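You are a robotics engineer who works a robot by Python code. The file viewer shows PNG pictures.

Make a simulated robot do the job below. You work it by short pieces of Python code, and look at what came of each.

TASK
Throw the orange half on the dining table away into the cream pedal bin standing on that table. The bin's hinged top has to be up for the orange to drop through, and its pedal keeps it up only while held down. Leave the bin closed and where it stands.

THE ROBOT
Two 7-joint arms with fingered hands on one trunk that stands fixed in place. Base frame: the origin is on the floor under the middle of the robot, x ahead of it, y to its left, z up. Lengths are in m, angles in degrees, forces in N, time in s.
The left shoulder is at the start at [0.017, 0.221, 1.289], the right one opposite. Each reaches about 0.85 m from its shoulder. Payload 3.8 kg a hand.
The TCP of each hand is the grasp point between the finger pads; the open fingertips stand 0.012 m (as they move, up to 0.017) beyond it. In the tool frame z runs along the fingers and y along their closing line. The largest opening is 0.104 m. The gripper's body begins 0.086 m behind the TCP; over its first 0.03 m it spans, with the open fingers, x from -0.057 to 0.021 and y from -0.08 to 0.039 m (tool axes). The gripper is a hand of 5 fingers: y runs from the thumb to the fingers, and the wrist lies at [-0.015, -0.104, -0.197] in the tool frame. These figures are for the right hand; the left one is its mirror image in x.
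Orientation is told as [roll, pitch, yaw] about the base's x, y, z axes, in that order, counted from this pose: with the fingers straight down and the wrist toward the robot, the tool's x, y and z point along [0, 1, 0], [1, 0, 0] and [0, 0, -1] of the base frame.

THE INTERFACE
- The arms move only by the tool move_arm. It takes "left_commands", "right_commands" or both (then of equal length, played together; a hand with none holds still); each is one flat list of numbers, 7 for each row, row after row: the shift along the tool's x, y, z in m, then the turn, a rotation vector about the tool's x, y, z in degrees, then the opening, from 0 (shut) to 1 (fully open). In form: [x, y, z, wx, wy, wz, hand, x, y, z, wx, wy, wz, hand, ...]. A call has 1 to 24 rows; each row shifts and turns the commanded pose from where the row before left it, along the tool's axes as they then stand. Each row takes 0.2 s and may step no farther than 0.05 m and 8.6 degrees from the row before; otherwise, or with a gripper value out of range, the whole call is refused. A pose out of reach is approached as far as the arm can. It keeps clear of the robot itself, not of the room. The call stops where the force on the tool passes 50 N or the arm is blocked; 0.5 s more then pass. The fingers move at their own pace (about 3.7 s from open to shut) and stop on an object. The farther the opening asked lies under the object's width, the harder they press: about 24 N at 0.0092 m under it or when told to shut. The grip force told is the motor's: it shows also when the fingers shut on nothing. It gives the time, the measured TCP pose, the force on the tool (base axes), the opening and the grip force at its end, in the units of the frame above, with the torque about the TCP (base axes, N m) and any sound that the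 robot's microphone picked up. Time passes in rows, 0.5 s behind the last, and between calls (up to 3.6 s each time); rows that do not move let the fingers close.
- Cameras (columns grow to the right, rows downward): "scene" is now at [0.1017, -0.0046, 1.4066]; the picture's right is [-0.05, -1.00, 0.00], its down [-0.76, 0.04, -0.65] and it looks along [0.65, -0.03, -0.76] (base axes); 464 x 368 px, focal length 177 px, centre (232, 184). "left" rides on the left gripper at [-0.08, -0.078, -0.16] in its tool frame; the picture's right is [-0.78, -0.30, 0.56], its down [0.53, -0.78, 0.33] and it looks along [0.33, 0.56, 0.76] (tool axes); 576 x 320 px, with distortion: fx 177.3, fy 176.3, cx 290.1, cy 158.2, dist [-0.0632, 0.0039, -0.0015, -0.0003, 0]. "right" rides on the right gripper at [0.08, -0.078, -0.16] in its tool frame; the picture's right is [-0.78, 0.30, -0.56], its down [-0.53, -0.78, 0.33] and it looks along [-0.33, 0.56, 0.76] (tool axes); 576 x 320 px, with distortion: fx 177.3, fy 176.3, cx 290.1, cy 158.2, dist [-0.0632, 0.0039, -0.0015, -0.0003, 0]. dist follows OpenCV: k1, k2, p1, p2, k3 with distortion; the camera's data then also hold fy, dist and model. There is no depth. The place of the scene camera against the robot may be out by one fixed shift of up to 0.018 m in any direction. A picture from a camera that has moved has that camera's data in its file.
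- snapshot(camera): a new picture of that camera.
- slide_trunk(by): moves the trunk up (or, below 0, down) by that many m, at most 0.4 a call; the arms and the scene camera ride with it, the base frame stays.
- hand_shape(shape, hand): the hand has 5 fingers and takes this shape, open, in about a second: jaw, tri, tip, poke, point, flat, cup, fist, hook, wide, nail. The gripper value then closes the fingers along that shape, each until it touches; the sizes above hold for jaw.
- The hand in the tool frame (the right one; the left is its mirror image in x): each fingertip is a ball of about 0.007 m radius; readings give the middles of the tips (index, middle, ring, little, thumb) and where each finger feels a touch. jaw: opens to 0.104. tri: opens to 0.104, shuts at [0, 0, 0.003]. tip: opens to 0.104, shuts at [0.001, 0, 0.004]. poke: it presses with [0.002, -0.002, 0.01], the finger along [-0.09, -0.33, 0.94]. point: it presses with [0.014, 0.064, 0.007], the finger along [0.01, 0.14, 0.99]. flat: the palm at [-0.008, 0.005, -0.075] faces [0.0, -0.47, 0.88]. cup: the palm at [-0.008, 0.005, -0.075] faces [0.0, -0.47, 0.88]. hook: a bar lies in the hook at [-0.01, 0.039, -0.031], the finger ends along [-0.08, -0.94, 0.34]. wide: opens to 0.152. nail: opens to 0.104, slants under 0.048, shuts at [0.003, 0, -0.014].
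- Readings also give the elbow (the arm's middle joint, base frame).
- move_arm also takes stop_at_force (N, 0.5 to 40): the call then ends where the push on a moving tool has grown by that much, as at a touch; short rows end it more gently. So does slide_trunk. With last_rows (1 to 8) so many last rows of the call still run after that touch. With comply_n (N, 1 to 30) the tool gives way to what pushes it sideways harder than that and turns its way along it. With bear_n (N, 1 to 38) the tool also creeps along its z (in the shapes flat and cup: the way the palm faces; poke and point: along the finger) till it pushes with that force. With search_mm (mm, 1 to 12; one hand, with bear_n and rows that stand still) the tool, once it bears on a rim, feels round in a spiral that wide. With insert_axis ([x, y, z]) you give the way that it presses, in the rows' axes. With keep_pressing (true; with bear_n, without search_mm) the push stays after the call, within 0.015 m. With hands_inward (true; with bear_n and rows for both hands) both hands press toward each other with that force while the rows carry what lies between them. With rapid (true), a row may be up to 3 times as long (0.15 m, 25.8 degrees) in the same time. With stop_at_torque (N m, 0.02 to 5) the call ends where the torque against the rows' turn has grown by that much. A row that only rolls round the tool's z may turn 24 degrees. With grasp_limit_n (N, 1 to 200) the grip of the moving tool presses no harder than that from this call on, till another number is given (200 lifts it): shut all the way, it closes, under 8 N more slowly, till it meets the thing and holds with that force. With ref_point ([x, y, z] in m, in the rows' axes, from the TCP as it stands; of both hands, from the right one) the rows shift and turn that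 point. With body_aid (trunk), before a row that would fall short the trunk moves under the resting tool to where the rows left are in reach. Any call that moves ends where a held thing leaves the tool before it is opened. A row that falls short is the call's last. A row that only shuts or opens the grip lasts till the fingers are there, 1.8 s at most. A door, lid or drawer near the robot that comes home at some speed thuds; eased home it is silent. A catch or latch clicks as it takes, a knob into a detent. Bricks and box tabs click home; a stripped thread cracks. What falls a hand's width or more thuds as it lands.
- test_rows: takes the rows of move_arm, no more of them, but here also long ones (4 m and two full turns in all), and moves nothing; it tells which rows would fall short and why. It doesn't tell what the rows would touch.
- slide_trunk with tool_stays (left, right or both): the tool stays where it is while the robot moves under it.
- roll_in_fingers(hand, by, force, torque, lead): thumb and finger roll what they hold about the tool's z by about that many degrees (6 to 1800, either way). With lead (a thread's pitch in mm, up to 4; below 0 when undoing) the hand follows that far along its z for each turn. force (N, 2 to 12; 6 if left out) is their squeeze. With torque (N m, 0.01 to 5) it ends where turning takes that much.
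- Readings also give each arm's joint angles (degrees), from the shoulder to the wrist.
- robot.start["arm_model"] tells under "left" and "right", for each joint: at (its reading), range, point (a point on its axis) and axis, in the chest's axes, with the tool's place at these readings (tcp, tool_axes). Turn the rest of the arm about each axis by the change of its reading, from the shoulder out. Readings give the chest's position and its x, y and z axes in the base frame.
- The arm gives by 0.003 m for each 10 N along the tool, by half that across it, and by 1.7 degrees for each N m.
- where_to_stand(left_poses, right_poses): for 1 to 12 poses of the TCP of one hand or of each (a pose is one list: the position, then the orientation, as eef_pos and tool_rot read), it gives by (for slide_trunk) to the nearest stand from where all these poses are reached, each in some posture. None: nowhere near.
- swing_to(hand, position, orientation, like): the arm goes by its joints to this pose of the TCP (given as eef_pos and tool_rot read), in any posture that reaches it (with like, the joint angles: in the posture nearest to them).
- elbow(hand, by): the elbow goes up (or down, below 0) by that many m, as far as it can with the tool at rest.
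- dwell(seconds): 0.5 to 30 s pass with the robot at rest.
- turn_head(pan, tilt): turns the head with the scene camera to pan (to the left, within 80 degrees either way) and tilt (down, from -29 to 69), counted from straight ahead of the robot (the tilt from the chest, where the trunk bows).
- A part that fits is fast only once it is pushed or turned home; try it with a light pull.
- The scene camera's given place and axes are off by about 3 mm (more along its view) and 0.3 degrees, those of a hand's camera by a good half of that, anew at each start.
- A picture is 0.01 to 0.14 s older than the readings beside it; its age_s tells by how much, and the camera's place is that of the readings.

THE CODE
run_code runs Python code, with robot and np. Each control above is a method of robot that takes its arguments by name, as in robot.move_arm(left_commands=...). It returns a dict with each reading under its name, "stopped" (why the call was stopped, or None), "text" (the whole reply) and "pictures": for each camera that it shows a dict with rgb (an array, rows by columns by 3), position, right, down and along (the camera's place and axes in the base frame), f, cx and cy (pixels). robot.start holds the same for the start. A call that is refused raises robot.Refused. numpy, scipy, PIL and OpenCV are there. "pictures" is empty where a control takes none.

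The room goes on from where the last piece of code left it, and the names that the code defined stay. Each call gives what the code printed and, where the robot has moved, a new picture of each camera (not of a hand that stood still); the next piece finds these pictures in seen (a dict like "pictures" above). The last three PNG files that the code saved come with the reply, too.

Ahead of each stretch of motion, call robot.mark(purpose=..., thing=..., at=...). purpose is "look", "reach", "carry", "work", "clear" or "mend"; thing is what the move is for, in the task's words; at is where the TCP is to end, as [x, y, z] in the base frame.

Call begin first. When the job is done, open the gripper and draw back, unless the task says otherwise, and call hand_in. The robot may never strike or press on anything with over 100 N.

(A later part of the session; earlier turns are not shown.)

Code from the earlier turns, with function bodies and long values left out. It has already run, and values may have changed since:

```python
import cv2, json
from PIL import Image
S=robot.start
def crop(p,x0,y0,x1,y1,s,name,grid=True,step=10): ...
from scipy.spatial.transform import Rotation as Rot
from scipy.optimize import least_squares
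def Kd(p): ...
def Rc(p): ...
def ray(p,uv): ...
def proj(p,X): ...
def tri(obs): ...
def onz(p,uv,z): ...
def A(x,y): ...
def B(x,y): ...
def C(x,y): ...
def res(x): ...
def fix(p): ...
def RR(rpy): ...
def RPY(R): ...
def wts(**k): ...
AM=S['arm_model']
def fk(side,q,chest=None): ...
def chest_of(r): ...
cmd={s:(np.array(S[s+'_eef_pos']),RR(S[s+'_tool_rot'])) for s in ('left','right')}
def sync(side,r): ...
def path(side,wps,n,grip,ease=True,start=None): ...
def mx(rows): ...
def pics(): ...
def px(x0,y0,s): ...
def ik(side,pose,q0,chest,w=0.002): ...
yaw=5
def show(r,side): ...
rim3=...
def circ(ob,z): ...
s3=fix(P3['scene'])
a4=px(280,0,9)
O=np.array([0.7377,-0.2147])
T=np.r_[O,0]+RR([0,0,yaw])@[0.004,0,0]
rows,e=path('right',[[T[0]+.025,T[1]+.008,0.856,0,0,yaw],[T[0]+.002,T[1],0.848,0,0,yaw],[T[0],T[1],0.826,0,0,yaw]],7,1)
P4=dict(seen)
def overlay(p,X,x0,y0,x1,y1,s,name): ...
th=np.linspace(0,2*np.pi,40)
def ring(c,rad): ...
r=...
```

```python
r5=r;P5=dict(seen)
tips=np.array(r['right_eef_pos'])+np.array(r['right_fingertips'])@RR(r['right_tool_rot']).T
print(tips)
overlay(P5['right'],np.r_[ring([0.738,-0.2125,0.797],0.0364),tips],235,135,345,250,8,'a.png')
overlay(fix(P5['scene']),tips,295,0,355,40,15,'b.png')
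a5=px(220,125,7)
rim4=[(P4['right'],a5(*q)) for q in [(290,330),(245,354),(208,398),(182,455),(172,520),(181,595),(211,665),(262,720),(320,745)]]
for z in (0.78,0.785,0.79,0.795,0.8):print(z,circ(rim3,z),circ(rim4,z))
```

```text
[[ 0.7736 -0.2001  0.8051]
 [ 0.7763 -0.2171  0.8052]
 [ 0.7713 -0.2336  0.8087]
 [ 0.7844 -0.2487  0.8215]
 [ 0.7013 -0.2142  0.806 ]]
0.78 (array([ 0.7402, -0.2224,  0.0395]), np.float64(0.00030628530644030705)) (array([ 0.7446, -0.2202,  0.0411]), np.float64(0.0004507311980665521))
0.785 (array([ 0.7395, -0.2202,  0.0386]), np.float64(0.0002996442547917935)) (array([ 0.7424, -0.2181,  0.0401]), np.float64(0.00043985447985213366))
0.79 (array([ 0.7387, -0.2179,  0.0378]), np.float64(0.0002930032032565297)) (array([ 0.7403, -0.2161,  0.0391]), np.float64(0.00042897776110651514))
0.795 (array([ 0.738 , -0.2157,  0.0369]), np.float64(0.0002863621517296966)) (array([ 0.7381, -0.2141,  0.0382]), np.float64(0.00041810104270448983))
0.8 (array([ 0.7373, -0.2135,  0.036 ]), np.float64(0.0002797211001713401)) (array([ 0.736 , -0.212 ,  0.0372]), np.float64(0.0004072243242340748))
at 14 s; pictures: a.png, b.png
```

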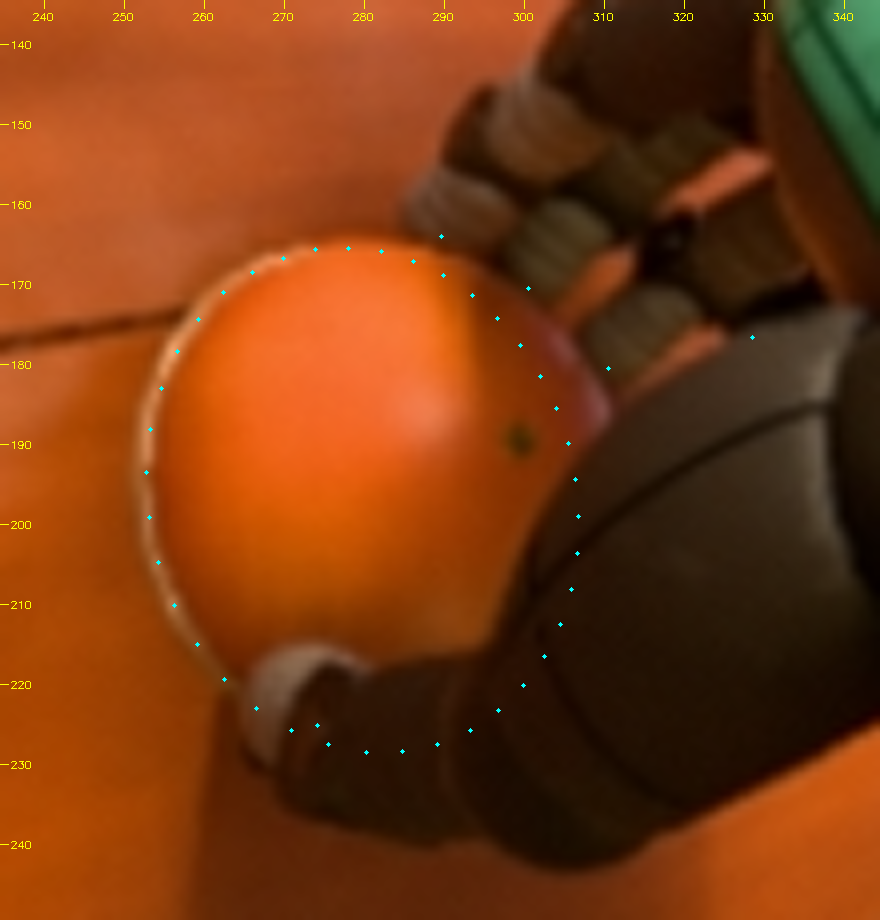

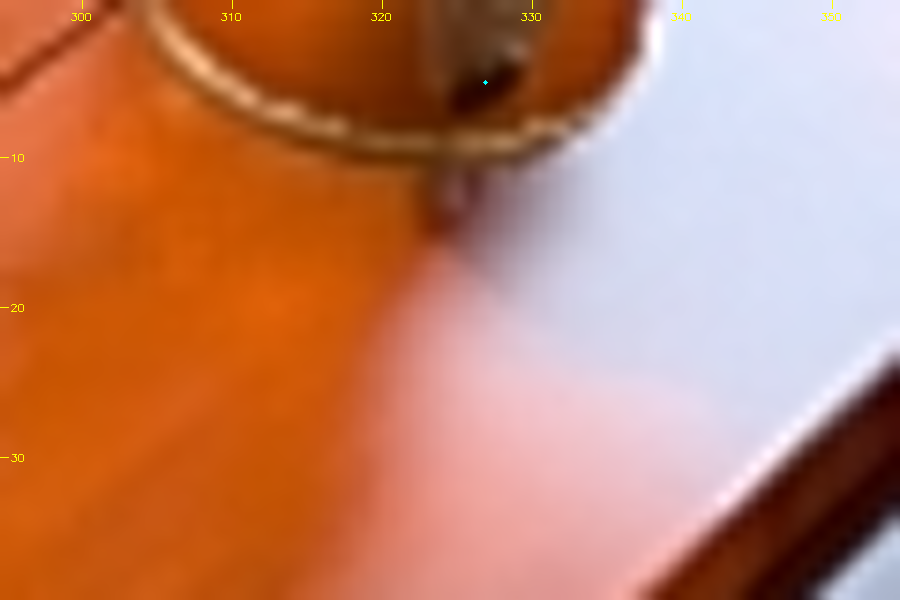

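```python
robot.mark(purpose="carry",thing="orange half",at=[0.56,0.05,1.16])
r=robot.move_arm(right_commands=[0,0,-0.003,0,0,0,0, 0,0,-0.006,0,0,0,0, 0,0,-0.008,0,0,0,0, 0,0,-0.008,0,0,0,0]);show(r,'right')
```

```text
stopped stopped in row 4 (right hand): the held thing left the tool; the commanded pose is now the measured one t 14.9
right_eef_pos: [0.7373, -0.2088, 0.8338]
right_tool_rot: [-0.3, -0.2, 5.5]
right_ft_force: [-0.2, 0.2, 0.1]
right_ft_torque: [0.0, 0.03, 0.0]
right_grip_width: 0.0398
right_grasp_force: 0.1
right_shape: jaw
right_fingertips: [[0.0066, 0.0255, 0.003], [-0.011, 0.0281, 0.0033], [-0.0263, 0.024, -0.0005], [-0.0421, 0.0402, -0.0122], [0.0017, -0.024, 0.0023]]
right_joint angles: [107.9, 40.7, -67.7, 78.3, -116.7, 75.0, -150.4]
right_elbow: [0.3602, -0.3897, 0.938]
right joints allow a turn about the tool's z of: [90.0, -10.0]
trunk travel left (down, up): [-0.06, 0.396]
chest position: [0.086, -0.0003, 0.9663]
stopped in row 4 (right hand): the held thing left the tool; the commanded pose is now the measured one
at 15 s; pictures: scene, right
```

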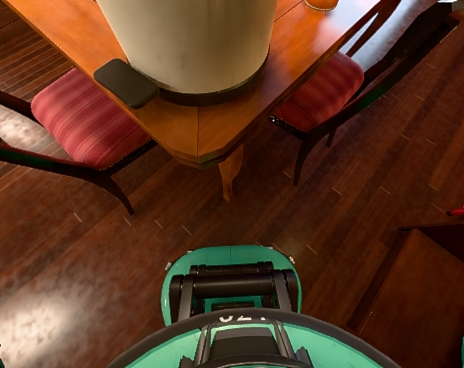

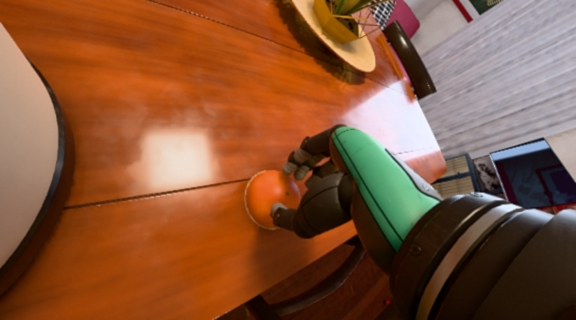

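```python
r6=r;P6=dict(seen);sync('right',r)
tips=np.array(r['right_eef_pos'])+np.array(r['right_fingertips'])@RR(r['right_tool_rot']).T
overlay(P6['right'],np.r_[ring([0.738,-0.214,0.795],0.0375),tips],230,135,340,250,8,'a.png')
overlay(fix(P6['scene']),tips,295,0,355,40,15,'b.png')
E=np.array([onz(s3,q,0.795) for q in [a4(430,445),a4(890,10)]]+[onz(P4['right'],q,0.795) for q in [(225,319),(358,238)]]);print(E)
```

```text
[[ 0.5872 -0.1953  0.795 ]
 [ 0.7393 -0.3461  0.795 ]
 [ 0.6162 -0.2226  0.795 ]
 [ 0.7648 -0.375   0.795 ]]
at 15 s; pictures: a.png, b.png
```

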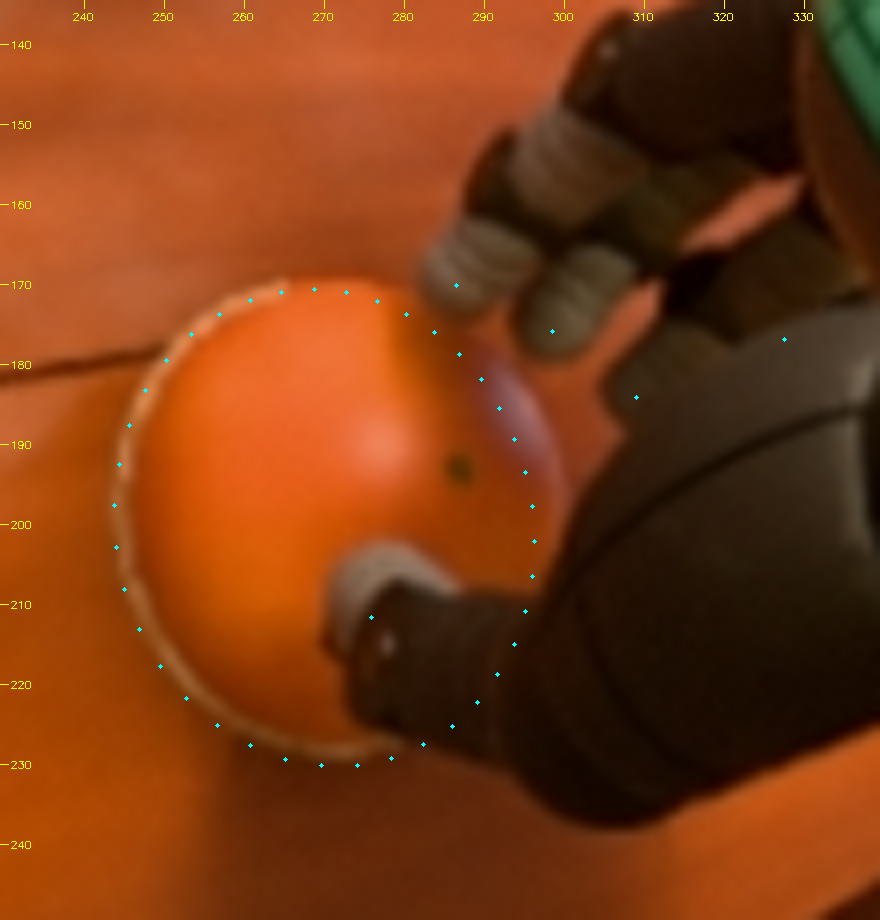

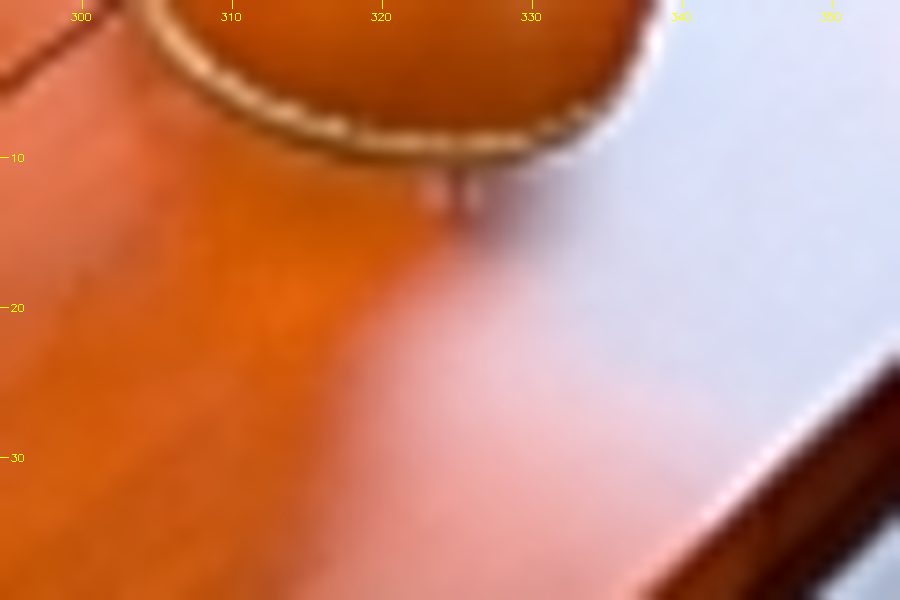

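```python
robot.mark(purpose="mend",thing="orange half",at=[0.738,-0.210,0.802])
rows=[0,0,0,0,0,0,0.84]+[-0.0004,0,0.005,0,0,0,0.84]*4+[0,0,0.003,0,0,0,0.84]*8
r=robot.move_arm(right_commands=rows,stop_at_force=3);show(r,'right')
```

```text
stopped stopped in row 12 (right hand): the force on the tool changed by as much as was asked; the commanded pose now lies on the row's line, as far along as the tool got t 18.6
right_eef_pos: [0.7374, -0.2096, 0.8008]
right_tool_rot: [-0.3, -0.4, 5.3]
right_ft_force: [0.2, 0.1, 1.0]
right_ft_torque: [0.03, -0.03, 0.02]
right_grip_width: 0.0886
right_grasp_force: 0.0
right_shape: jaw
right_fingertips: [[0.0057, 0.0512, 0.0041], [-0.0105, 0.0507, 0.0038], [-0.0265, 0.0512, 0.0011], [-0.0413, 0.0485, -0.0151], [-0.0002, -0.0515, 0.003]]
right_touch: [-, [-0.0065, 0.0524, 0.0115], -, -, -]
right_joint angles: [104.7, 41.9, -68.8, 79.7, -118.3, 71.6, -149.2]
right_elbow: [0.3558, -0.3944, 0.9248]
right joints allow a turn about the tool's z of: [100.0, -10.0]
trunk travel left (down, up): [-0.06, 0.396]
chest position: [0.0859, -0.0002, 0.9663]
stopped in row 12 (right hand): the force on the tool changed by as much as was asked; the commanded pose now lies on the row's line, as far along as the tool got
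at 19 s; pictures: scene, right
```

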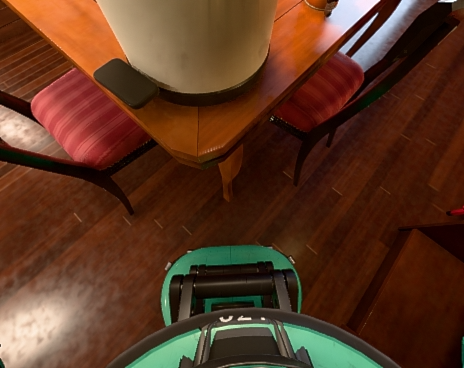

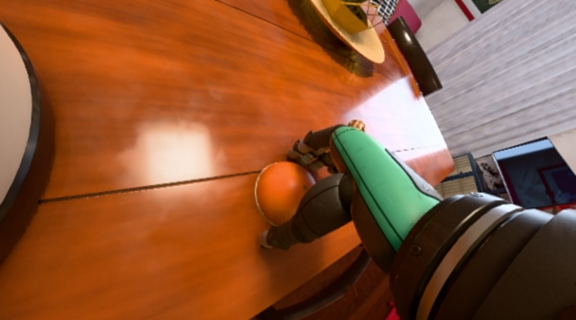

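```python
r=robot.move_arm(right_commands=[0,0,0,0,0,0,0.0]*4,grasp_limit_n=8);show(r,'right')
```

```text
stopped None t 20.7
right_eef_pos: [0.7373, -0.2111, 0.802]
right_tool_rot: [-0.3, -0.4, 5.3]
right_ft_force: [0.6, -0.7, 1.4]
right_mean force: [0.37, -0.13, 1.31]
right_ft_torque: [-0.03, -0.08, -0.02]
right_grip_width: 0.064
right_grasp_force: 8.0
right_shape: jaw
right_fingertips: [[0.0058, 0.038, 0.0045], [-0.0104, 0.0385, 0.0043], [-0.0272, 0.0331, 0.0013], [-0.0438, 0.0428, -0.012], [-0.0001, -0.0396, 0.0034]]
right_touch: [[0.0046, 0.0332, 0.0046], [-0.0088, 0.036, 0.0081], [-0.023, 0.0289, 0.0027], -, [-0.0001, -0.0349, 0.0035]]
right_joint angles: [104.7, 41.9, -68.7, 79.5, -118.3, 71.6, -149.3]
right_elbow: [0.3551, -0.3949, 0.928]
right joints allow a turn about the tool's z of: [100.0, -10.0]
trunk travel left (down, up): [-0.06, 0.396]
chest position: [0.086, -0.0003, 0.9663]
at 21 s; pictures: scene, right
```

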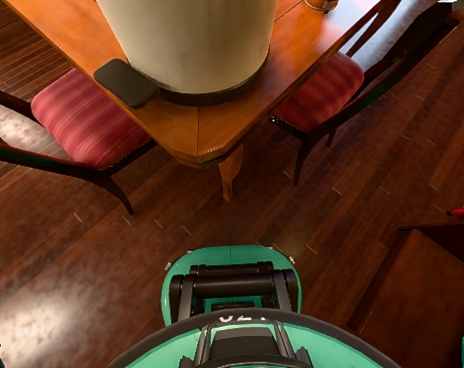

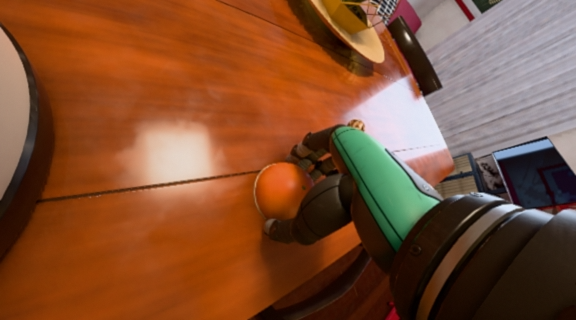

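```python
robot.mark(purpose="carry",thing="orange half",at=[0.56,0.05,1.16])
r=robot.move_arm(right_commands=[0,0,-0.003,0,0,0,0, 0,0,-0.006,0,0,0,0, 0,0,-0.008,0,0,0,0, 0,0,-0.008,0,0,0,0]);show(r,'right')
```

```text
stopped None t 21.9
right_eef_pos: [0.737, -0.2101, 0.8247]
right_tool_rot: [-0.3, -0.1, 5.3]
right_ft_force: [-0.3, -0.4, -1.0]
right_ft_torque: [0.0, -0.02, -0.01]
right_grip_width: 0.0639
right_grasp_force: 7.6
right_shape: jaw
right_fingertips: [[0.0058, 0.038, 0.0045], [-0.0104, 0.0385, 0.0043], [-0.0272, 0.0331, 0.0013], [-0.0438, 0.0428, -0.012], [-0.0001, -0.0396, 0.0034]]
right_touch: [[0.0049, 0.0327, 0.0057], [-0.0115, 0.0337, 0.0057], -, -, [0.0006, -0.0352, 0.0034]]
right_joint angles: [107.0, 41.2, -68.0, 78.7, -117.0, 74.1, -150.2]
right_elbow: [0.3608, -0.3908, 0.9328]
right joints allow a turn about the tool's z of: [90.0, -10.0]
trunk travel left (down, up): [-0.06, 0.396]
chest position: [0.0861, -0.0003, 0.9663]
at 22 s; pictures: scene, right
```

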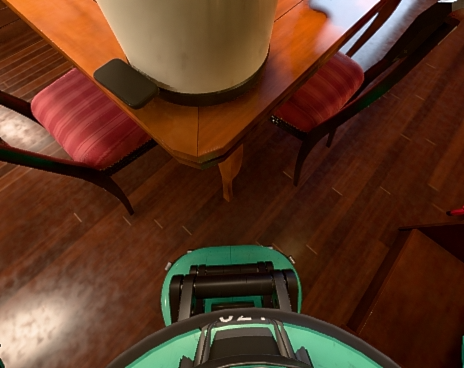

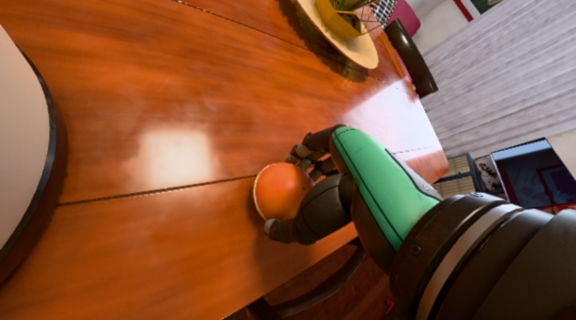

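```python
r7=r;P7=dict(seen);sync('right',r)
crop(P7['right'],235,135,345,250,8,'a.png')
c0=chest_of(S)
def chest_at(f):
    c=(1-f)*chest_of(r7)[0]+f*c0[0];a=(1-f)*23.34+f*1.48
    return c,Rot.from_euler('y',a,degrees=True).as_matrix()
for lp in ([0.459,0.151,0.815,0,-25,-10],[0.459,0.151,0.815,0,-25,-25]):
    wts(left_poses=[lp,lp[:2]+[0.87]+lp[3:]])
ql=np.array(r7['left_joint angles']);qr=np.array(r7['right_joint angles'])
for f_ in np.linspace(0,1,5):
    ql,e1,pl=ik('left',np.array([0.467,0.30,1.031,0,-12,-20]),ql,chest_at(f_))
    qr,e2,pr=ik('right',np.array([0.68,-0.215,0.90+0.3*f_,0,0,8]),qr,chest_at(f_))
    print(f_,ql.round(),round(e1,3),pl[0],qr.round(),round(e2,3),pr[0])
for yw in (0,-10,-20):
    q=ql.copy();a=np.array([0.467,0.30,1.031,0,-12,-20]);b=np.array([0.459,0.151,0.815,0,-25,yw])
    for t in np.linspace(0,1,6): q,e1,pl=ik('left',a+(b-a)*t,q,c0)
    print(yw,q.round(),e1,pl)
for yw in (20,30,40):
    q=qr.copy();a=np.array([0.68,-0.215,1.2,0,0,8]);b=np.array([0.56,0.05,1.15,0,0,yw])
    for t in np.linspace(0,1,6): q,e1,pl=ik('right',a+(b-a)*t,q,c0)
    print(yw,q.round(),e1,pl)
```

```text
{'left_poses': [[0.459, 0.151, 0.815, 0, -25, -10], [0.459, 0.151, 0.87, 0, -25, -10]]} -> by: 0.2
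{'left_poses': [[0.459, 0.151, 0.815, 0, -25, -25], [0.459, 0.151, 0.87, 0, -25, -25]]} -> by: 0.2
0.0 [  98.   86.  -24.  121.  -78.   87. -161.] 0.0 [0.1589 0.5116 0.9689] [ 112.   48.  -64.   90. -111.   84. -149.] 0.0 [ 0.3378 -0.4209  0.9584]
0.25 [  90.   99.  -40.  128.  -79.   65. -165.] 0.001 [0.0783 0.5125 1.0649] [ 107.   45.  -67.   84. -111.   80. -152.] 0.0 [ 0.3228 -0.4085  1.0455]
0.5 [  80.  101.  -53.  131.  -89.   51. -164.] 0.0 [0.0494 0.5127 1.1477] [ 103.   41.  -69.   77. -111.   77. -155.] 0.0 [ 0.3082 -0.3934  1.1329]
0.75 [  70.   96.  -65.  128. -104.   40. -160.] 0.0 [0.0458 0.5147 1.2181] [  98.   37.  -71.   68. -110.   74. -158.] 0.0 [ 0.2939 -0.3749  1.2205]
1.0 [  60.   88.  -74.  121. -118.   31. -154.] 0.001 [0.054  0.5128 1.277 ] [  94.   32.  -73.   58. -109.   71. -163.] 0.0 [ 0.2801 -0.3512  1.3084]
0 [ -12.   17.  -10.  101. -164.   23. -172.] 7.066249640055857 [[-0.0214  0.3034  1.01  ]
 [ 0.2962  0.241   0.9487]]
-10 [ -10.   23.  -15.  101. -164.   22. -172.] 3.818991845384968 [[-0.0101  0.3269  1.0166]
 [ 0.2996  0.2358  0.9512]]
-20 [  -8.   28.  -21.  101. -164.   20. -172.] 0.6328888151679285 [[0.0017 0.3498 1.0256]
 [0.2998 0.232  0.9502]]
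20 [  90.   18.  -79.   83. -119.   74. -133.] 8.186035891705282e-05 [[ 0.3053 -0.2806  1.2884]
 [ 0.4669  0.0001  1.3473]]
30 [  89.   19.  -77.   82. -114.   70. -146.] 5.1813298766788815e-05 [[ 0.3036 -0.288   1.2841]
 [ 0.477  -0.0153  1.3473]]
40 [  88.   20.  -76.   80. -108.   68. -159.] 4.614728472311829e-05 [[ 0.3027 -0.2912  1.2795]
 [ 0.4896 -0.0287  1.3473]]
at 22 s; pictures: scene, a.png
```

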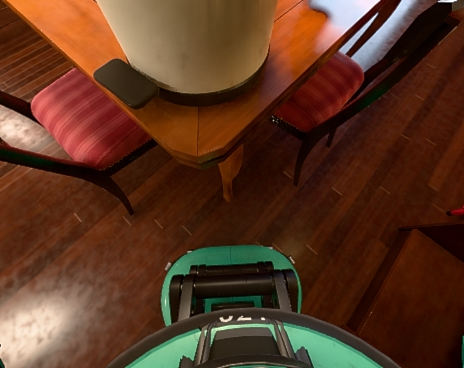

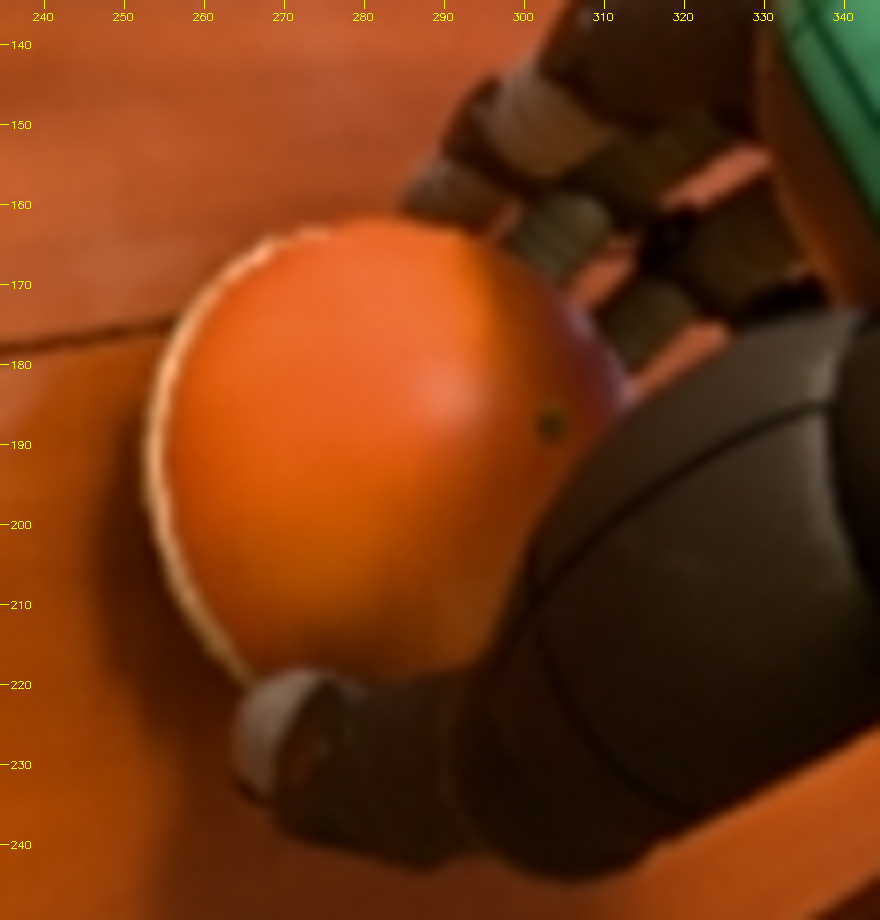

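```python
def best_margin(side,pose,q0,chest):
    Rt=RR(pose[3:]);rg=np.array(AM[side]['range'])
    def f(q):
        _,t,T=fk(side,q,chest);m=np.minimum(q-rg[:,0],rg[:,1]-q)
        return np.r_[(t-pose[:3])*1000,Rot.from_matrix(T.T@Rt).as_rotvec()*300,np.maximum(0,35-m)*0.03,max(0,30-q[5])*.03,(q-q0)*.001]
    s=least_squares(f,q0);return s.x.round(),round(float(np.linalg.norm(s.fun[:6])),2),fk(side,s.x,chest)[0][3]
for f_ in (0.67,0.83,1):
  for pt in (-15,-22):
    for yw in (-10,-20,-30,-40):
        print(f_,pt,yw,*best_margin('left',np.array([0.459,0.151,0.82,0,pt,yw]),np.array([10,55,-40,110,-130,25,-160.]),chest_at(f_)))
```

```text
0.67 -15 -10 [   6.   43.  -28.  128. -177.   57. -138.] 0.02 [0.0679 0.4111 0.9539]
0.67 -15 -20 [   9.   52.  -30.  127. -165.   48. -144.] 0.02 [0.0799 0.4409 0.9844]
0.67 -15 -30 [  21.   63.  -42.  124. -154.   37. -146.] 0.01 [0.1068 0.4719 1.0342]
0.67 -15 -40 [  54.   71.  -77.  121. -144.   23. -148.] 0.01 [0.1442 0.4887 1.0971]
0.67 -22 -10 [  -6.   31.  -19.  129. -184.   48. -149.] 0.02 [0.014  0.3649 0.9243]
0.67 -22 -20 [  -3.   43.  -20.  127. -170.   41. -151.] 0.02 [0.035  0.4136 0.9562]
0.67 -22 -30 [   5.   57.  -28.  125. -158.   30. -152.] 0.01 [0.0682 0.4589 1.0056]
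0.67 -22 -40 [  28.   70.  -53.  121. -148.   17. -153.] 0.01 [0.1111 0.4873 1.0674]
0.83 -15 -10 [   1.   36.  -28.  118. -180.   49. -142.] 0.02 [0.043  0.3819 0.9859]
0.83 -15 -20 [   6.   45.  -33.  116. -168.   41. -147.] 0.02 [0.063  0.4186 1.0157]
0.83 -15 -30 [  18.   56.  -46.  114. -157.   31. -149.] 0.01 [0.0964 0.4531 1.0616]
0.83 -15 -40 [  45.   64.  -76.  110. -147.   19. -151.] 0.01 [0.139  0.4719 1.118 ]
0.83 -22 -10 [ -10.   24.  -18.  118. -185.   39. -155.] 0.02 [-0.0068  0.3306  0.9625]
0.83 -22 -20 [  -5.   37.  -23.  116. -172.   33. -155.] 0.02 [0.0212 0.3902 0.9918]
0.83 -22 -30 [   5.   51.  -34.  114. -160.   24. -156.] 0.01 [0.0594 0.4391 1.0359]
0.83 -22 -40 [  27.   63.  -59.  110. -150.   12. -155.] 0.01 [0.1085 0.47   1.0931]
1 -15 -10 [  -3.   28.  -27.  105. -182.   40. -147.] 0.02 [0.0246 0.3476 1.0241]
1 -15 -20 [   4.   39.  -35.  104. -170.   33. -151.] 0.02 [0.0512 0.3921 1.0526]
1 -15 -30 [  16.   49.  -50.  101. -158.   24. -153.] 0.01 [0.0889 0.429  1.0939]
1 -15 -40 [  39.   56.  -78.   97. -148.   12. -153.] 0.01 [0.1373 0.4488 1.1466]
1 -22 -10 [ -11.   17.  -16.  105. -184.   30. -161.] 0.02 [-0.0162  0.2981  1.0079]
1 -22 -20 [  -5.   32.  -25.  103. -172.   25. -160.] 0.02 [0.0146 0.3651 1.0331]
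1 -22 -30 [   6.   45.  -40.  100. -160.   17. -159.] 0.01 [0.057  0.4166 1.0733]
1 -22 -40 [  27.   55.  -66.   96. -150.    5. -157.] 0.01 [0.1105 0.4471 1.1255]
at 22 s; pictures: none, as the robot has not moved
```

```python
rows,e=path('right',[[0.685,-0.225,0.945,0,0,8]],6,0)
robot.mark(purpose="carry",thing="orange half",at=[0.685,-0.225,1.195])
r=robot.move_arm(right_commands=rows);cmd['right']=e;show(r,'right')
if r['stopped'] is None and r['right_grip_width']>0.0625:
    r=robot.slide_trunk(by=0.25,tool_stays='left');print(r['text'])
```

```text
stopped None t 23.4
right_eef_pos: [0.6841, -0.2248, 0.9453]
right_tool_rot: [-0.3, -0.2, 7.8]
right_ft_force: [-0.4, -0.1, -1.6]
right_ft_torque: [0.04, -0.02, 0.02]
right_grip_width: 0.0637
right_grasp_force: 7.7
right_shape: jaw
right_fingertips: [[0.0058, 0.038, 0.0045], [-0.0104, 0.0385, 0.0043], [-0.0272, 0.0331, 0.0013], [-0.0438, 0.0428, -0.012], [0.002, -0.0396, 0.0036]]
right_touch: [[0.0047, 0.0331, 0.0051], [-0.0105, 0.0332, 0.0045], -, -, [0.0006, -0.0349, 0.0046]]
right_joint angles: [116.9, 45.4, -62.3, 84.3, -108.9, 87.7, -153.4]
right_elbow: [0.3441, -0.4078, 0.977]
right joints allow a turn about the tool's z of: [110.0, -10.0]
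trunk travel left (down, up): [-0.06, 0.396]
chest position: [0.0861, -0.0004, 0.9663]
time: 27.9
left_eef_pos: [0.4677, 0.3018, 1.0294]
left_tool_rot: [0.1, -11.7, -20.0]
left_ft_force: [-0.1, 0.2, -0.3]
left_ft_torque: [0.01, -0.02, 0.02]
left_grip_width: 0.1038
left_grasp_force: 0.0
left_shape: jaw
left_fingertips: [[-0.0062, 0.0578, 0.0032], [0.0111, 0.0586, 0.0044], [0.0278, 0.0598, 0.0003], [0.0427, 0.0568, -0.0194], [0.0001, -0.0584, 0.0016]]
left_joint angles: [68.0, 91.7, -71.2, 123.9, -108.5, 37.2, -159.2]
left_elbow: [0.0519, 0.5128, 1.2394]
right_eef_pos: [0.6857, -0.2258, 1.1965]
right_tool_rot: [-0.3, -0.3, 7.8]
right_ft_force: [0.2, 0.1, -1.3]
right_ft_torque: [0.0, -0.02, 0.0]
right_grip_width: 0.0636
right_grasp_force: 8.2
right_shape: jaw
right_fingertips: [[0.0058, 0.038, 0.0045], [-0.0097, 0.0388, 0.0042], [-0.0272, 0.0331, 0.0013], [-0.0438, 0.0428, -0.012], [0.001, -0.0401, 0.0027]]
right_touch: [[0.0052, 0.0323, 0.005], [-0.0095, 0.0337, 0.0043], [-0.0231, 0.0282, 0.0033], -, [-0.0002, -0.0352, 0.0036]]
right_joint angles: [101.1, 31.0, -73.2, 54.2, -106.4, 74.7, -165.5]
right_elbow: [0.2885, -0.3467, 1.2807]
trunk travel left (down, up): [-0.31, 0.146]
chest position: [-0.0123, -0.0002, 1.2388]
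chest axes: [[0.9983, 0.0, -0.0584], [0.0, 1.0, 0.0], [0.0584, 0.0, 0.9983]]
head pan, tilt: [-2.9, 47.8]
at 28 s; pictures: scene, right
```

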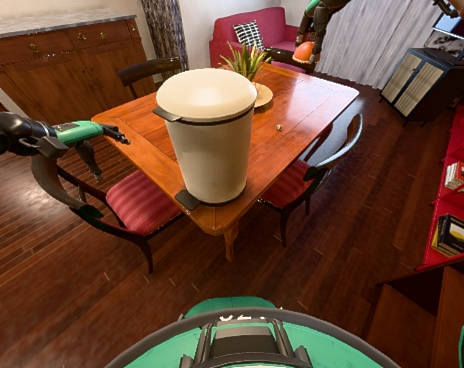

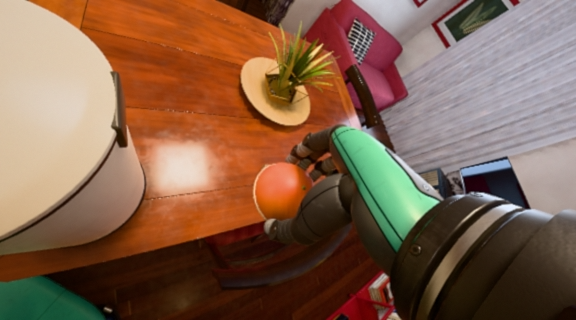

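```python
r8=r;P8=pics();sync('right',r);sync('left',r)
crop(P8['right'],235,135,345,250,8,'a.png')
ped=np.array([[0.4764,0.1925,0.84],[0.42,0.13,0.839],[0.4488,0.1018,0.839],[0.5055,0.1654,0.8406],[0.457,0.153,0.84]])
BC=np.array([0.580,0.050])
overlay(P8['left'],np.r_[ped,ring([*BC,0.79],0.122),ring([*BC,1.137],0.125)],240,0,520,220,3,'b.png')
overlay(fix(P8['scene']),np.r_[ped,ring([*BC,0.79],0.122),ring([*BC,1.137],0.125)],130,0,370,230,4,'c.png')
L2,eL=path('left',[[0.44,0.20,0.93,0,-16,-29],[0.456,0.154,0.87,0,-18,-32]],10,1)
R2,eR=path('right',[[0.59,-0.215,1.20,0,0,14],[0.505,-0.17,1.20,0,0,22]],10,0)
print(mx(L2),mx(R2));print(robot.test_rows(left_commands=L2+[0,0,0.05,0,0,0,1],right_commands=R2+[0]*7)['text'])
```

```text
(np.float64(0.027041433281289884), np.float64(1.8241840056622805)) (np.float64(0.02349466890634581), np.float64(1.9066842889167974))
every row is in reach
left fingertips at the last pose, as now bent (base frame): [[0.513, 0.109, 0.839], [0.524, 0.123, 0.839], [0.532, 0.138, 0.843], [0.533, 0.155, 0.86], [0.422, 0.174, 0.804]]
right fingertips at the last pose, as now bent (base frame): [[0.537, -0.15, 1.198], [0.544, -0.165, 1.198], [0.545, -0.183, 1.201], [0.56, -0.194, 1.213], [0.467, -0.185, 1.199]]
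at 28 s; pictures: scene, a.png, b.png, c.png
```

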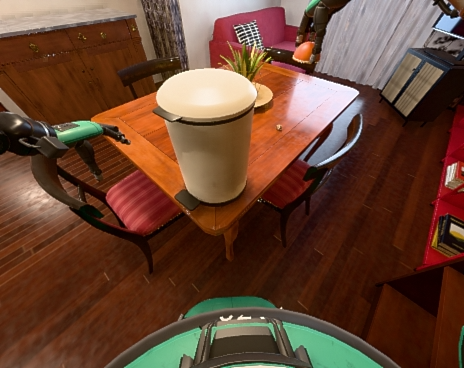

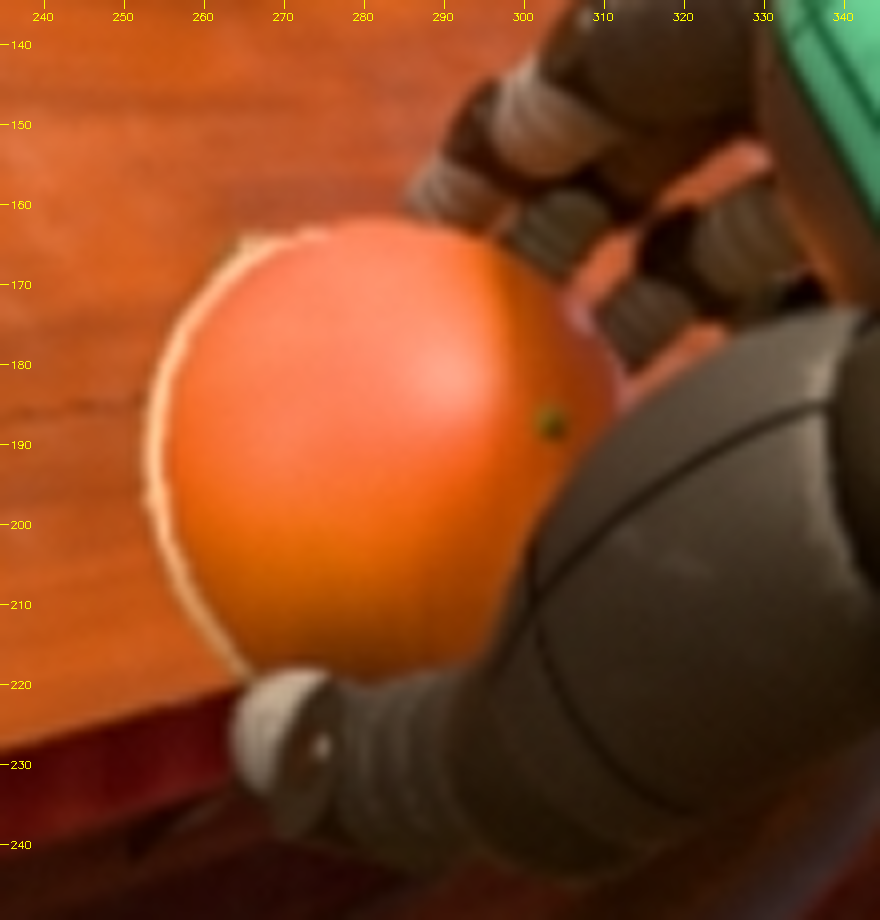

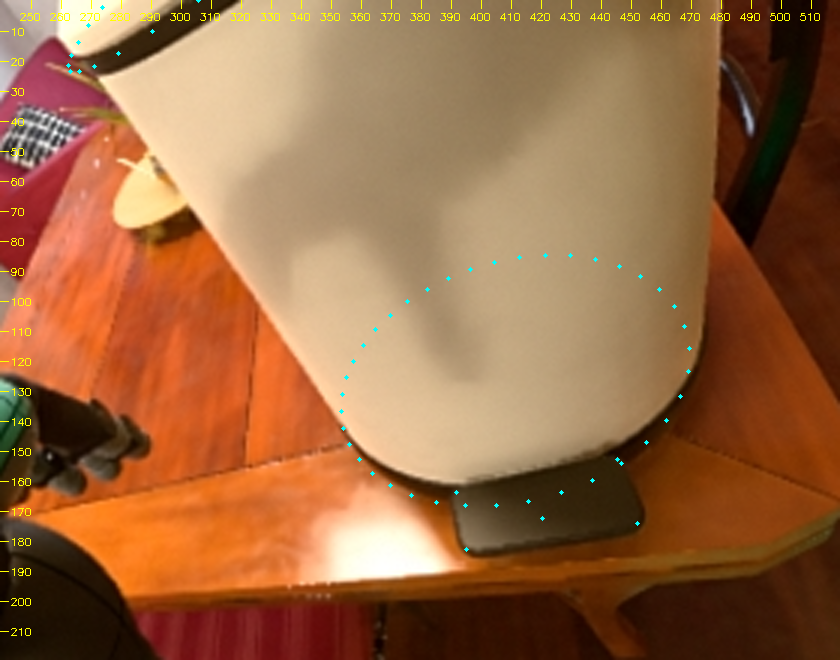

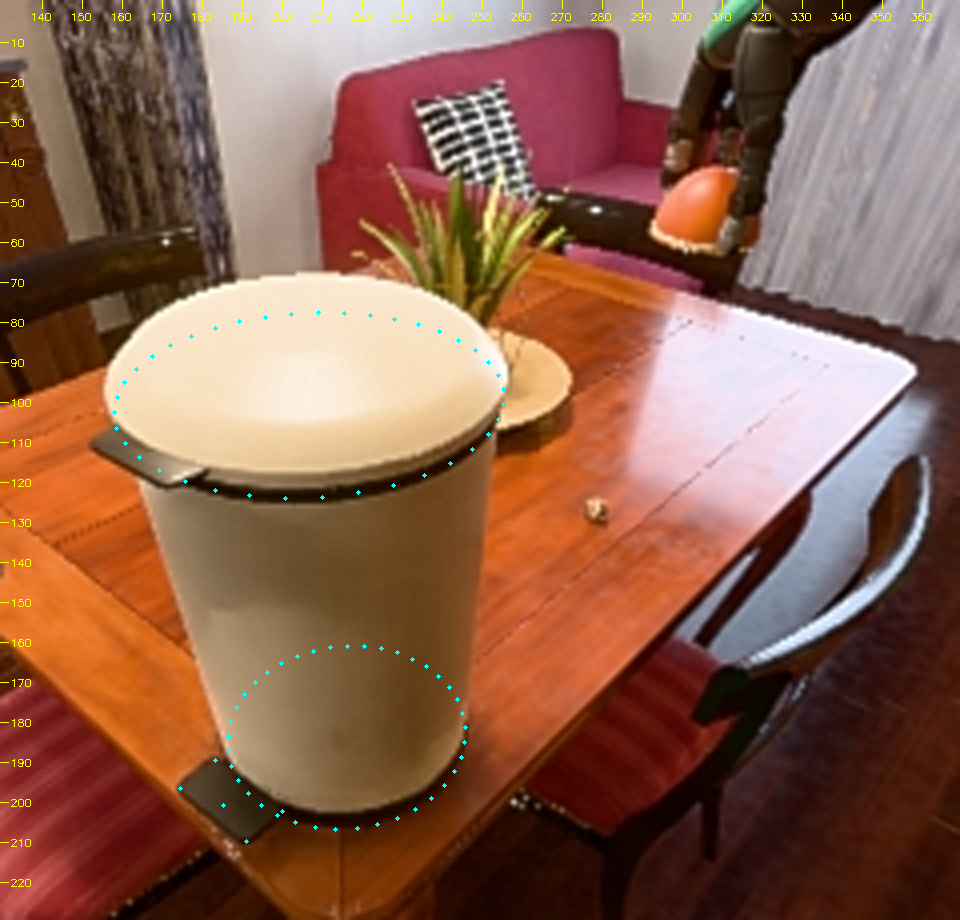

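```python
robot.mark(purpose="reach",thing="pedal of the bin",at=[0.456,0.154,0.87])
r=robot.hand_shape(shape='poke',hand='left');show(r,'left')
r=robot.move_arm(left_commands=L2,right_commands=R2);cmd['left']=eL;cmd['right']=eR;print(r['text'])
```

```text
stopped None t 29.5
left_eef_pos: [0.4679, 0.3006, 1.0306]
left_tool_rot: [0.1, -11.7, -20.0]
left_ft_force: [0.8, 0.6, -0.8]
left_ft_torque: [0.01, 0.01, -0.02]
left_grip_width: 0.0001
left_grasp_force: 0.1
left_shape: poke
left_fingertips: [[0.0001, 0.0129, 0.006], [0.0099, -0.0027, -0.0457], [0.0248, -0.007, -0.0506], [0.0384, -0.0092, -0.0565], [-0.0357, 0.039, -0.0306]]
left_joint angles: [68.1, 91.8, -71.2, 124.0, -108.5, 37.3, -159.2]
left_elbow: [0.0519, 0.5128, 1.2394]
trunk travel left (down, up): [-0.31, 0.146]
chest position: [-0.0125, -0.0002, 1.2388]
time: 32.0
left_eef_pos: [0.4553, 0.1529, 0.8717]
left_tool_rot: [0.2, -17.9, -31.8]
left_ft_force: [0.1, -0.1, -0.7]
left_ft_torque: [0.02, 0.05, 0.02]
left_grip_width: 0.0001
left_grasp_force: 0.0
left_shape: poke
left_fingertips: [[-0.0023, 0.0006, 0.003], [0.0083, -0.0041, -0.0466], [0.0251, -0.0073, -0.055], [0.0365, -0.0089, -0.062], [-0.0067, -0.0032, -0.0413]]
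left_joint angles: [43.6, 67.9, -73.9, 118.9, -164.2, 26.1, -127.4]
left_elbow: [0.1176, 0.4807, 1.1385]
right_eef_pos: [0.5033, -0.1698, 1.2045]
right_tool_rot: [0.3, 0.3, 22.1]
right_ft_force: [0.0, -1.0, -0.4]
right_ft_torque: [0.0, 0.01, 0.02]
right_grip_width: 0.0637
right_grasp_force: 8.3
right_shape: jaw
right_fingertips: [[0.0058, 0.038, 0.0045], [-0.0112, 0.0391, 0.0042], [-0.0272, 0.0331, 0.0013], [-0.0438, 0.0428, -0.012], [0.0002, -0.0401, 0.0031]]
right_touch: [[0.0048, 0.0325, 0.0044], [-0.0099, 0.0338, 0.0046], [-0.0232, 0.0281, 0.0031], -, [-0.002, -0.035, 0.0042]]
right_joint angles: [97.6, 55.5, -67.6, 106.4, -97.8, 81.9, -151.0]
right_elbow: [0.2122, -0.444, 1.2644]
left joints allow a turn about the tool's z of: [10.0, 0.0]
right joints allow a turn about the tool's z of: [150.0, -10.0]
trunk travel left (down, up): [-0.31, 0.146]
chest position: [-0.0132, 0.0, 1.2397]
chest axes: [[0.9983, 0.0, -0.0576], [0.0, 1.0, 0.0], [0.0576, 0.0, 0.9983]]
head pan, tilt: [-2.9, 47.8]
at 32 s; pictures: scene, right, left
```

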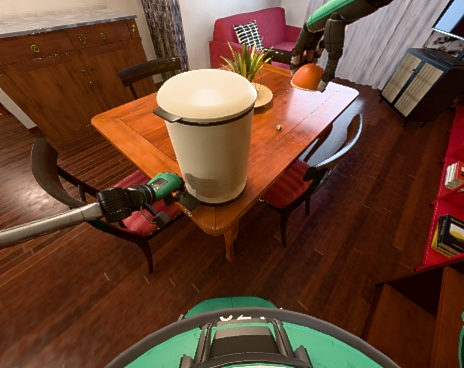

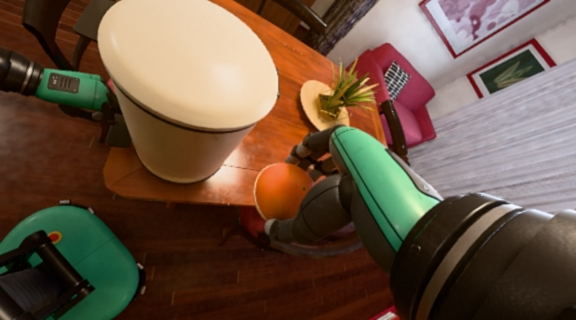

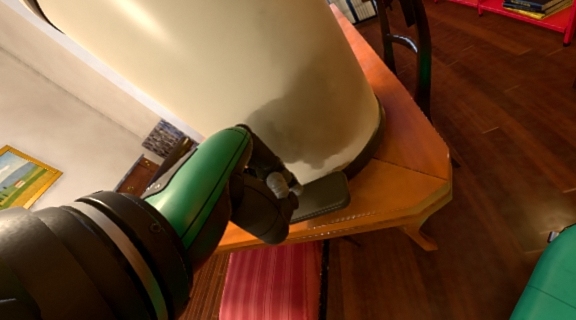

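```python
r9=r;P9=dict(seen)
tipL=np.array(r['left_eef_pos'])+RR(r['left_tool_rot'])@r['left_fingertips'][0];print(tipL,np.linalg.norm(tipL[:2]-BC))
overlay(P9['left'],np.r_[ped[:4],[tipL],[[tipL[0],tipL[1],0.838]]],200,100,400,260,5,'a.png')
crop(P9['scene'],130,155,230,225,9,'b.png')
La,ea=path('left',[[0.456,0.154,0.852,0,-18,-36]],4,1,ease=False)
Lb,eb=path('left',[[0.456,0.154,0.807,0,-18,-36]],18,1,ease=False,start=ea)
print(robot.test_rows(left_commands=La+Lb)['text'])
```

```text
[0.4554 0.1502 0.869 ] 0.15989761707371436
every row is in reach
left fingertips at the last pose, as now bent (base frame): [[0.456, 0.15, 0.806], [0.446, 0.171, 0.852], [0.451, 0.187, 0.858], [0.455, 0.199, 0.864], [0.44, 0.157, 0.846]]
at 32 s; pictures: scene, a.png, b.png
```

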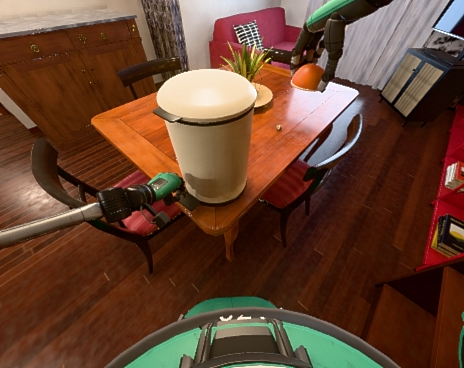

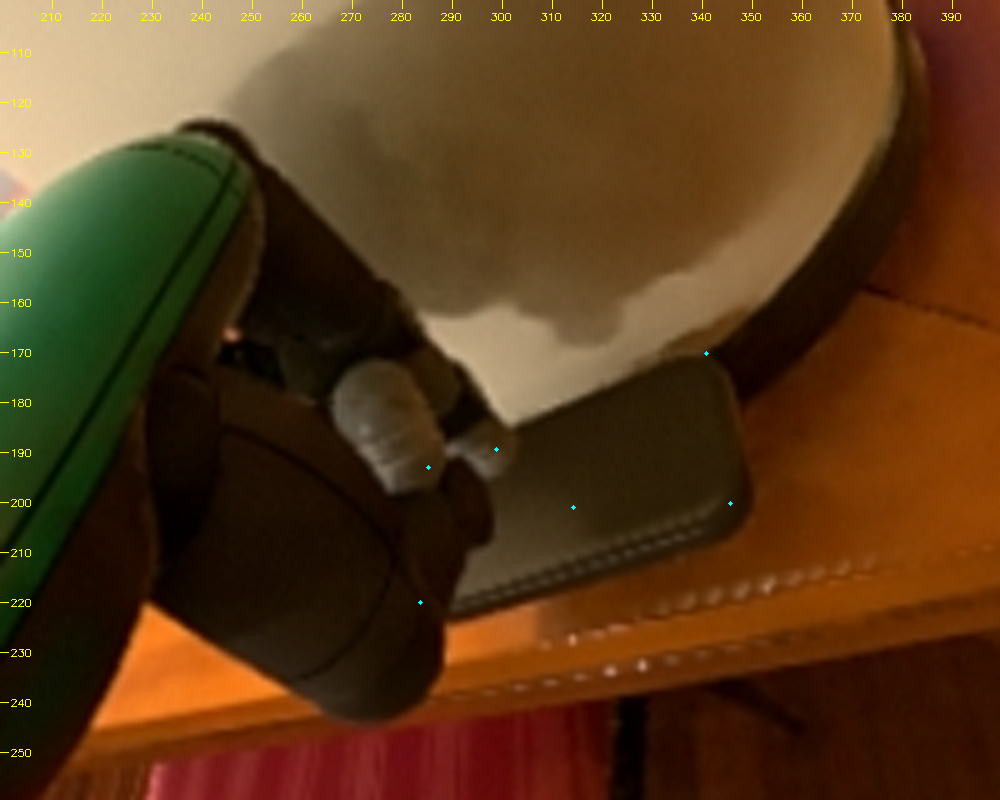

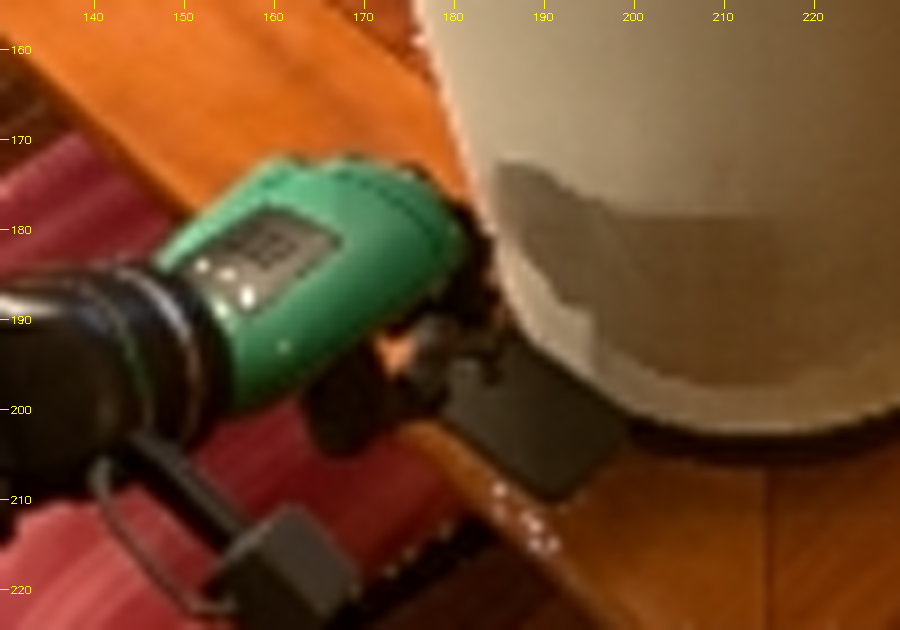

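```python
robot.mark(purpose="work",thing="pedal of the bin",at=[0.456,0.154,0.815])
r=robot.move_arm(left_commands=La+Lb,stop_at_force=18);show(r,'left');print(r['right_grip_width'],r['right_eef_pos'])
```

```text
stopped None t 36.9
left_eef_pos: [0.4554, 0.1516, 0.8153]
left_tool_rot: [-0.2, -18.6, -35.9]
left_ft_force: [-2.1, -0.1, 10.4]
left_ft_torque: [-0.11, -0.01, -0.02]
left_grip_width: 0.0001
left_grasp_force: 0.1
left_shape: poke
left_fingertips: [[-0.0023, 0.0006, 0.003], [0.0083, -0.0041, -0.0466], [0.0251, -0.0073, -0.055], [0.0365, -0.0089, -0.062], [-0.0067, -0.0032, -0.0413]]
left_touch: [[-0.0052, 0.0055, 0.0111], -, -, -, -]
left_joint angles: [31.3, 61.7, -65.1, 108.8, -159.3, 17.3, -141.8]
left_elbow: [0.1134, 0.4665, 1.0996]
left joints allow a turn about the tool's z of: [10.0, -20.0]
trunk travel left (down, up): [-0.31, 0.146]
chest position: [-0.0135, -0.0011, 1.2377]
heard: click
0.0626 [0.5024, -0.1721, 1.2041]
at 37 s; pictures: scene, left
```

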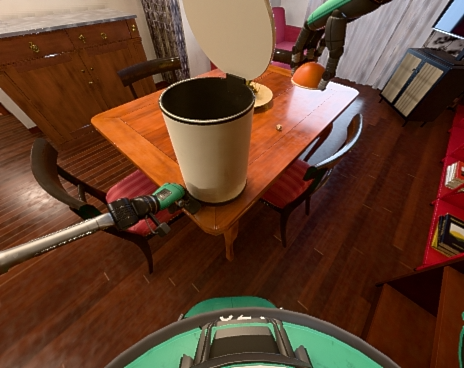

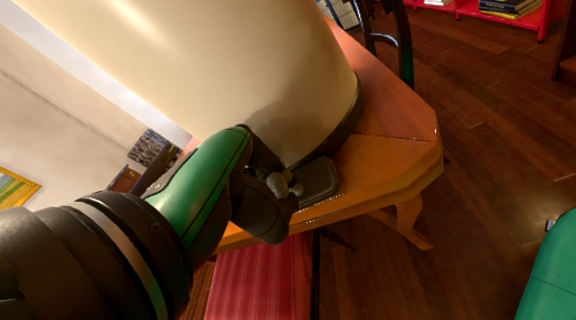

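```python
r10=r;P10=pics();show(r,'right')
d=np.array([np.cos(np.radians(-40.5)),np.sin(np.radians(-40.5)),0]);u=np.array([-d[1],d[0],0])
H=np.r_[BC,1.148]+0.128*d
def lid(ang):
    w=-d*np.cos(np.radians(ang))+np.array([0,0,1])*np.sin(np.radians(ang))
    return H+0.128*w+0.125*(np.outer(np.cos(th),w)+np.outer(np.sin(th),u))
overlay(P10['right'],np.r_[lid(80),ring([*BC,1.143],0.123)],40,0,360,260,3,'a.png')
overlay(fix(P10['scene']),np.r_[lid(80),ring([*BC,1.143],0.123),ring([*BC,0.79],0.122)],130,0,370,230,4,'b.png')
crop(P10['right'],235,135,345,250,8,'c.png')
```

```text
stopped None t 36.9
right_eef_pos: [0.5024, -0.1721, 1.2041]
right_tool_rot: [0.3, 0.3, 22.1]
right_ft_force: [-0.2, 0.2, -0.4]
right_ft_torque: [0.02, -0.03, -0.04]
right_grip_width: 0.0626
right_grasp_force: 7.2
right_shape: jaw
right_fingertips: [[0.0058, 0.038, 0.0045], [-0.0112, 0.0391, 0.0042], [-0.0267, 0.0327, 0.001], [-0.0438, 0.0428, -0.012], [0.0002, -0.0401, 0.0031]]
right_touch: [[0.0055, 0.0328, 0.0042], [-0.0111, 0.0341, 0.0046], [-0.0244, 0.0276, 0.0032], -, [0.0, -0.0356, 0.0041]]
right_joint angles: [97.8, 55.4, -67.5, 106.1, -97.6, 82.1, -151.2]
right_elbow: [0.213, -0.4458, 1.2606]
trunk travel left (down, up): [-0.31, 0.146]
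chest position: [-0.0135, -0.0011, 1.2377]
heard: click
at 37 s; pictures: a.png, b.png, c.png
```

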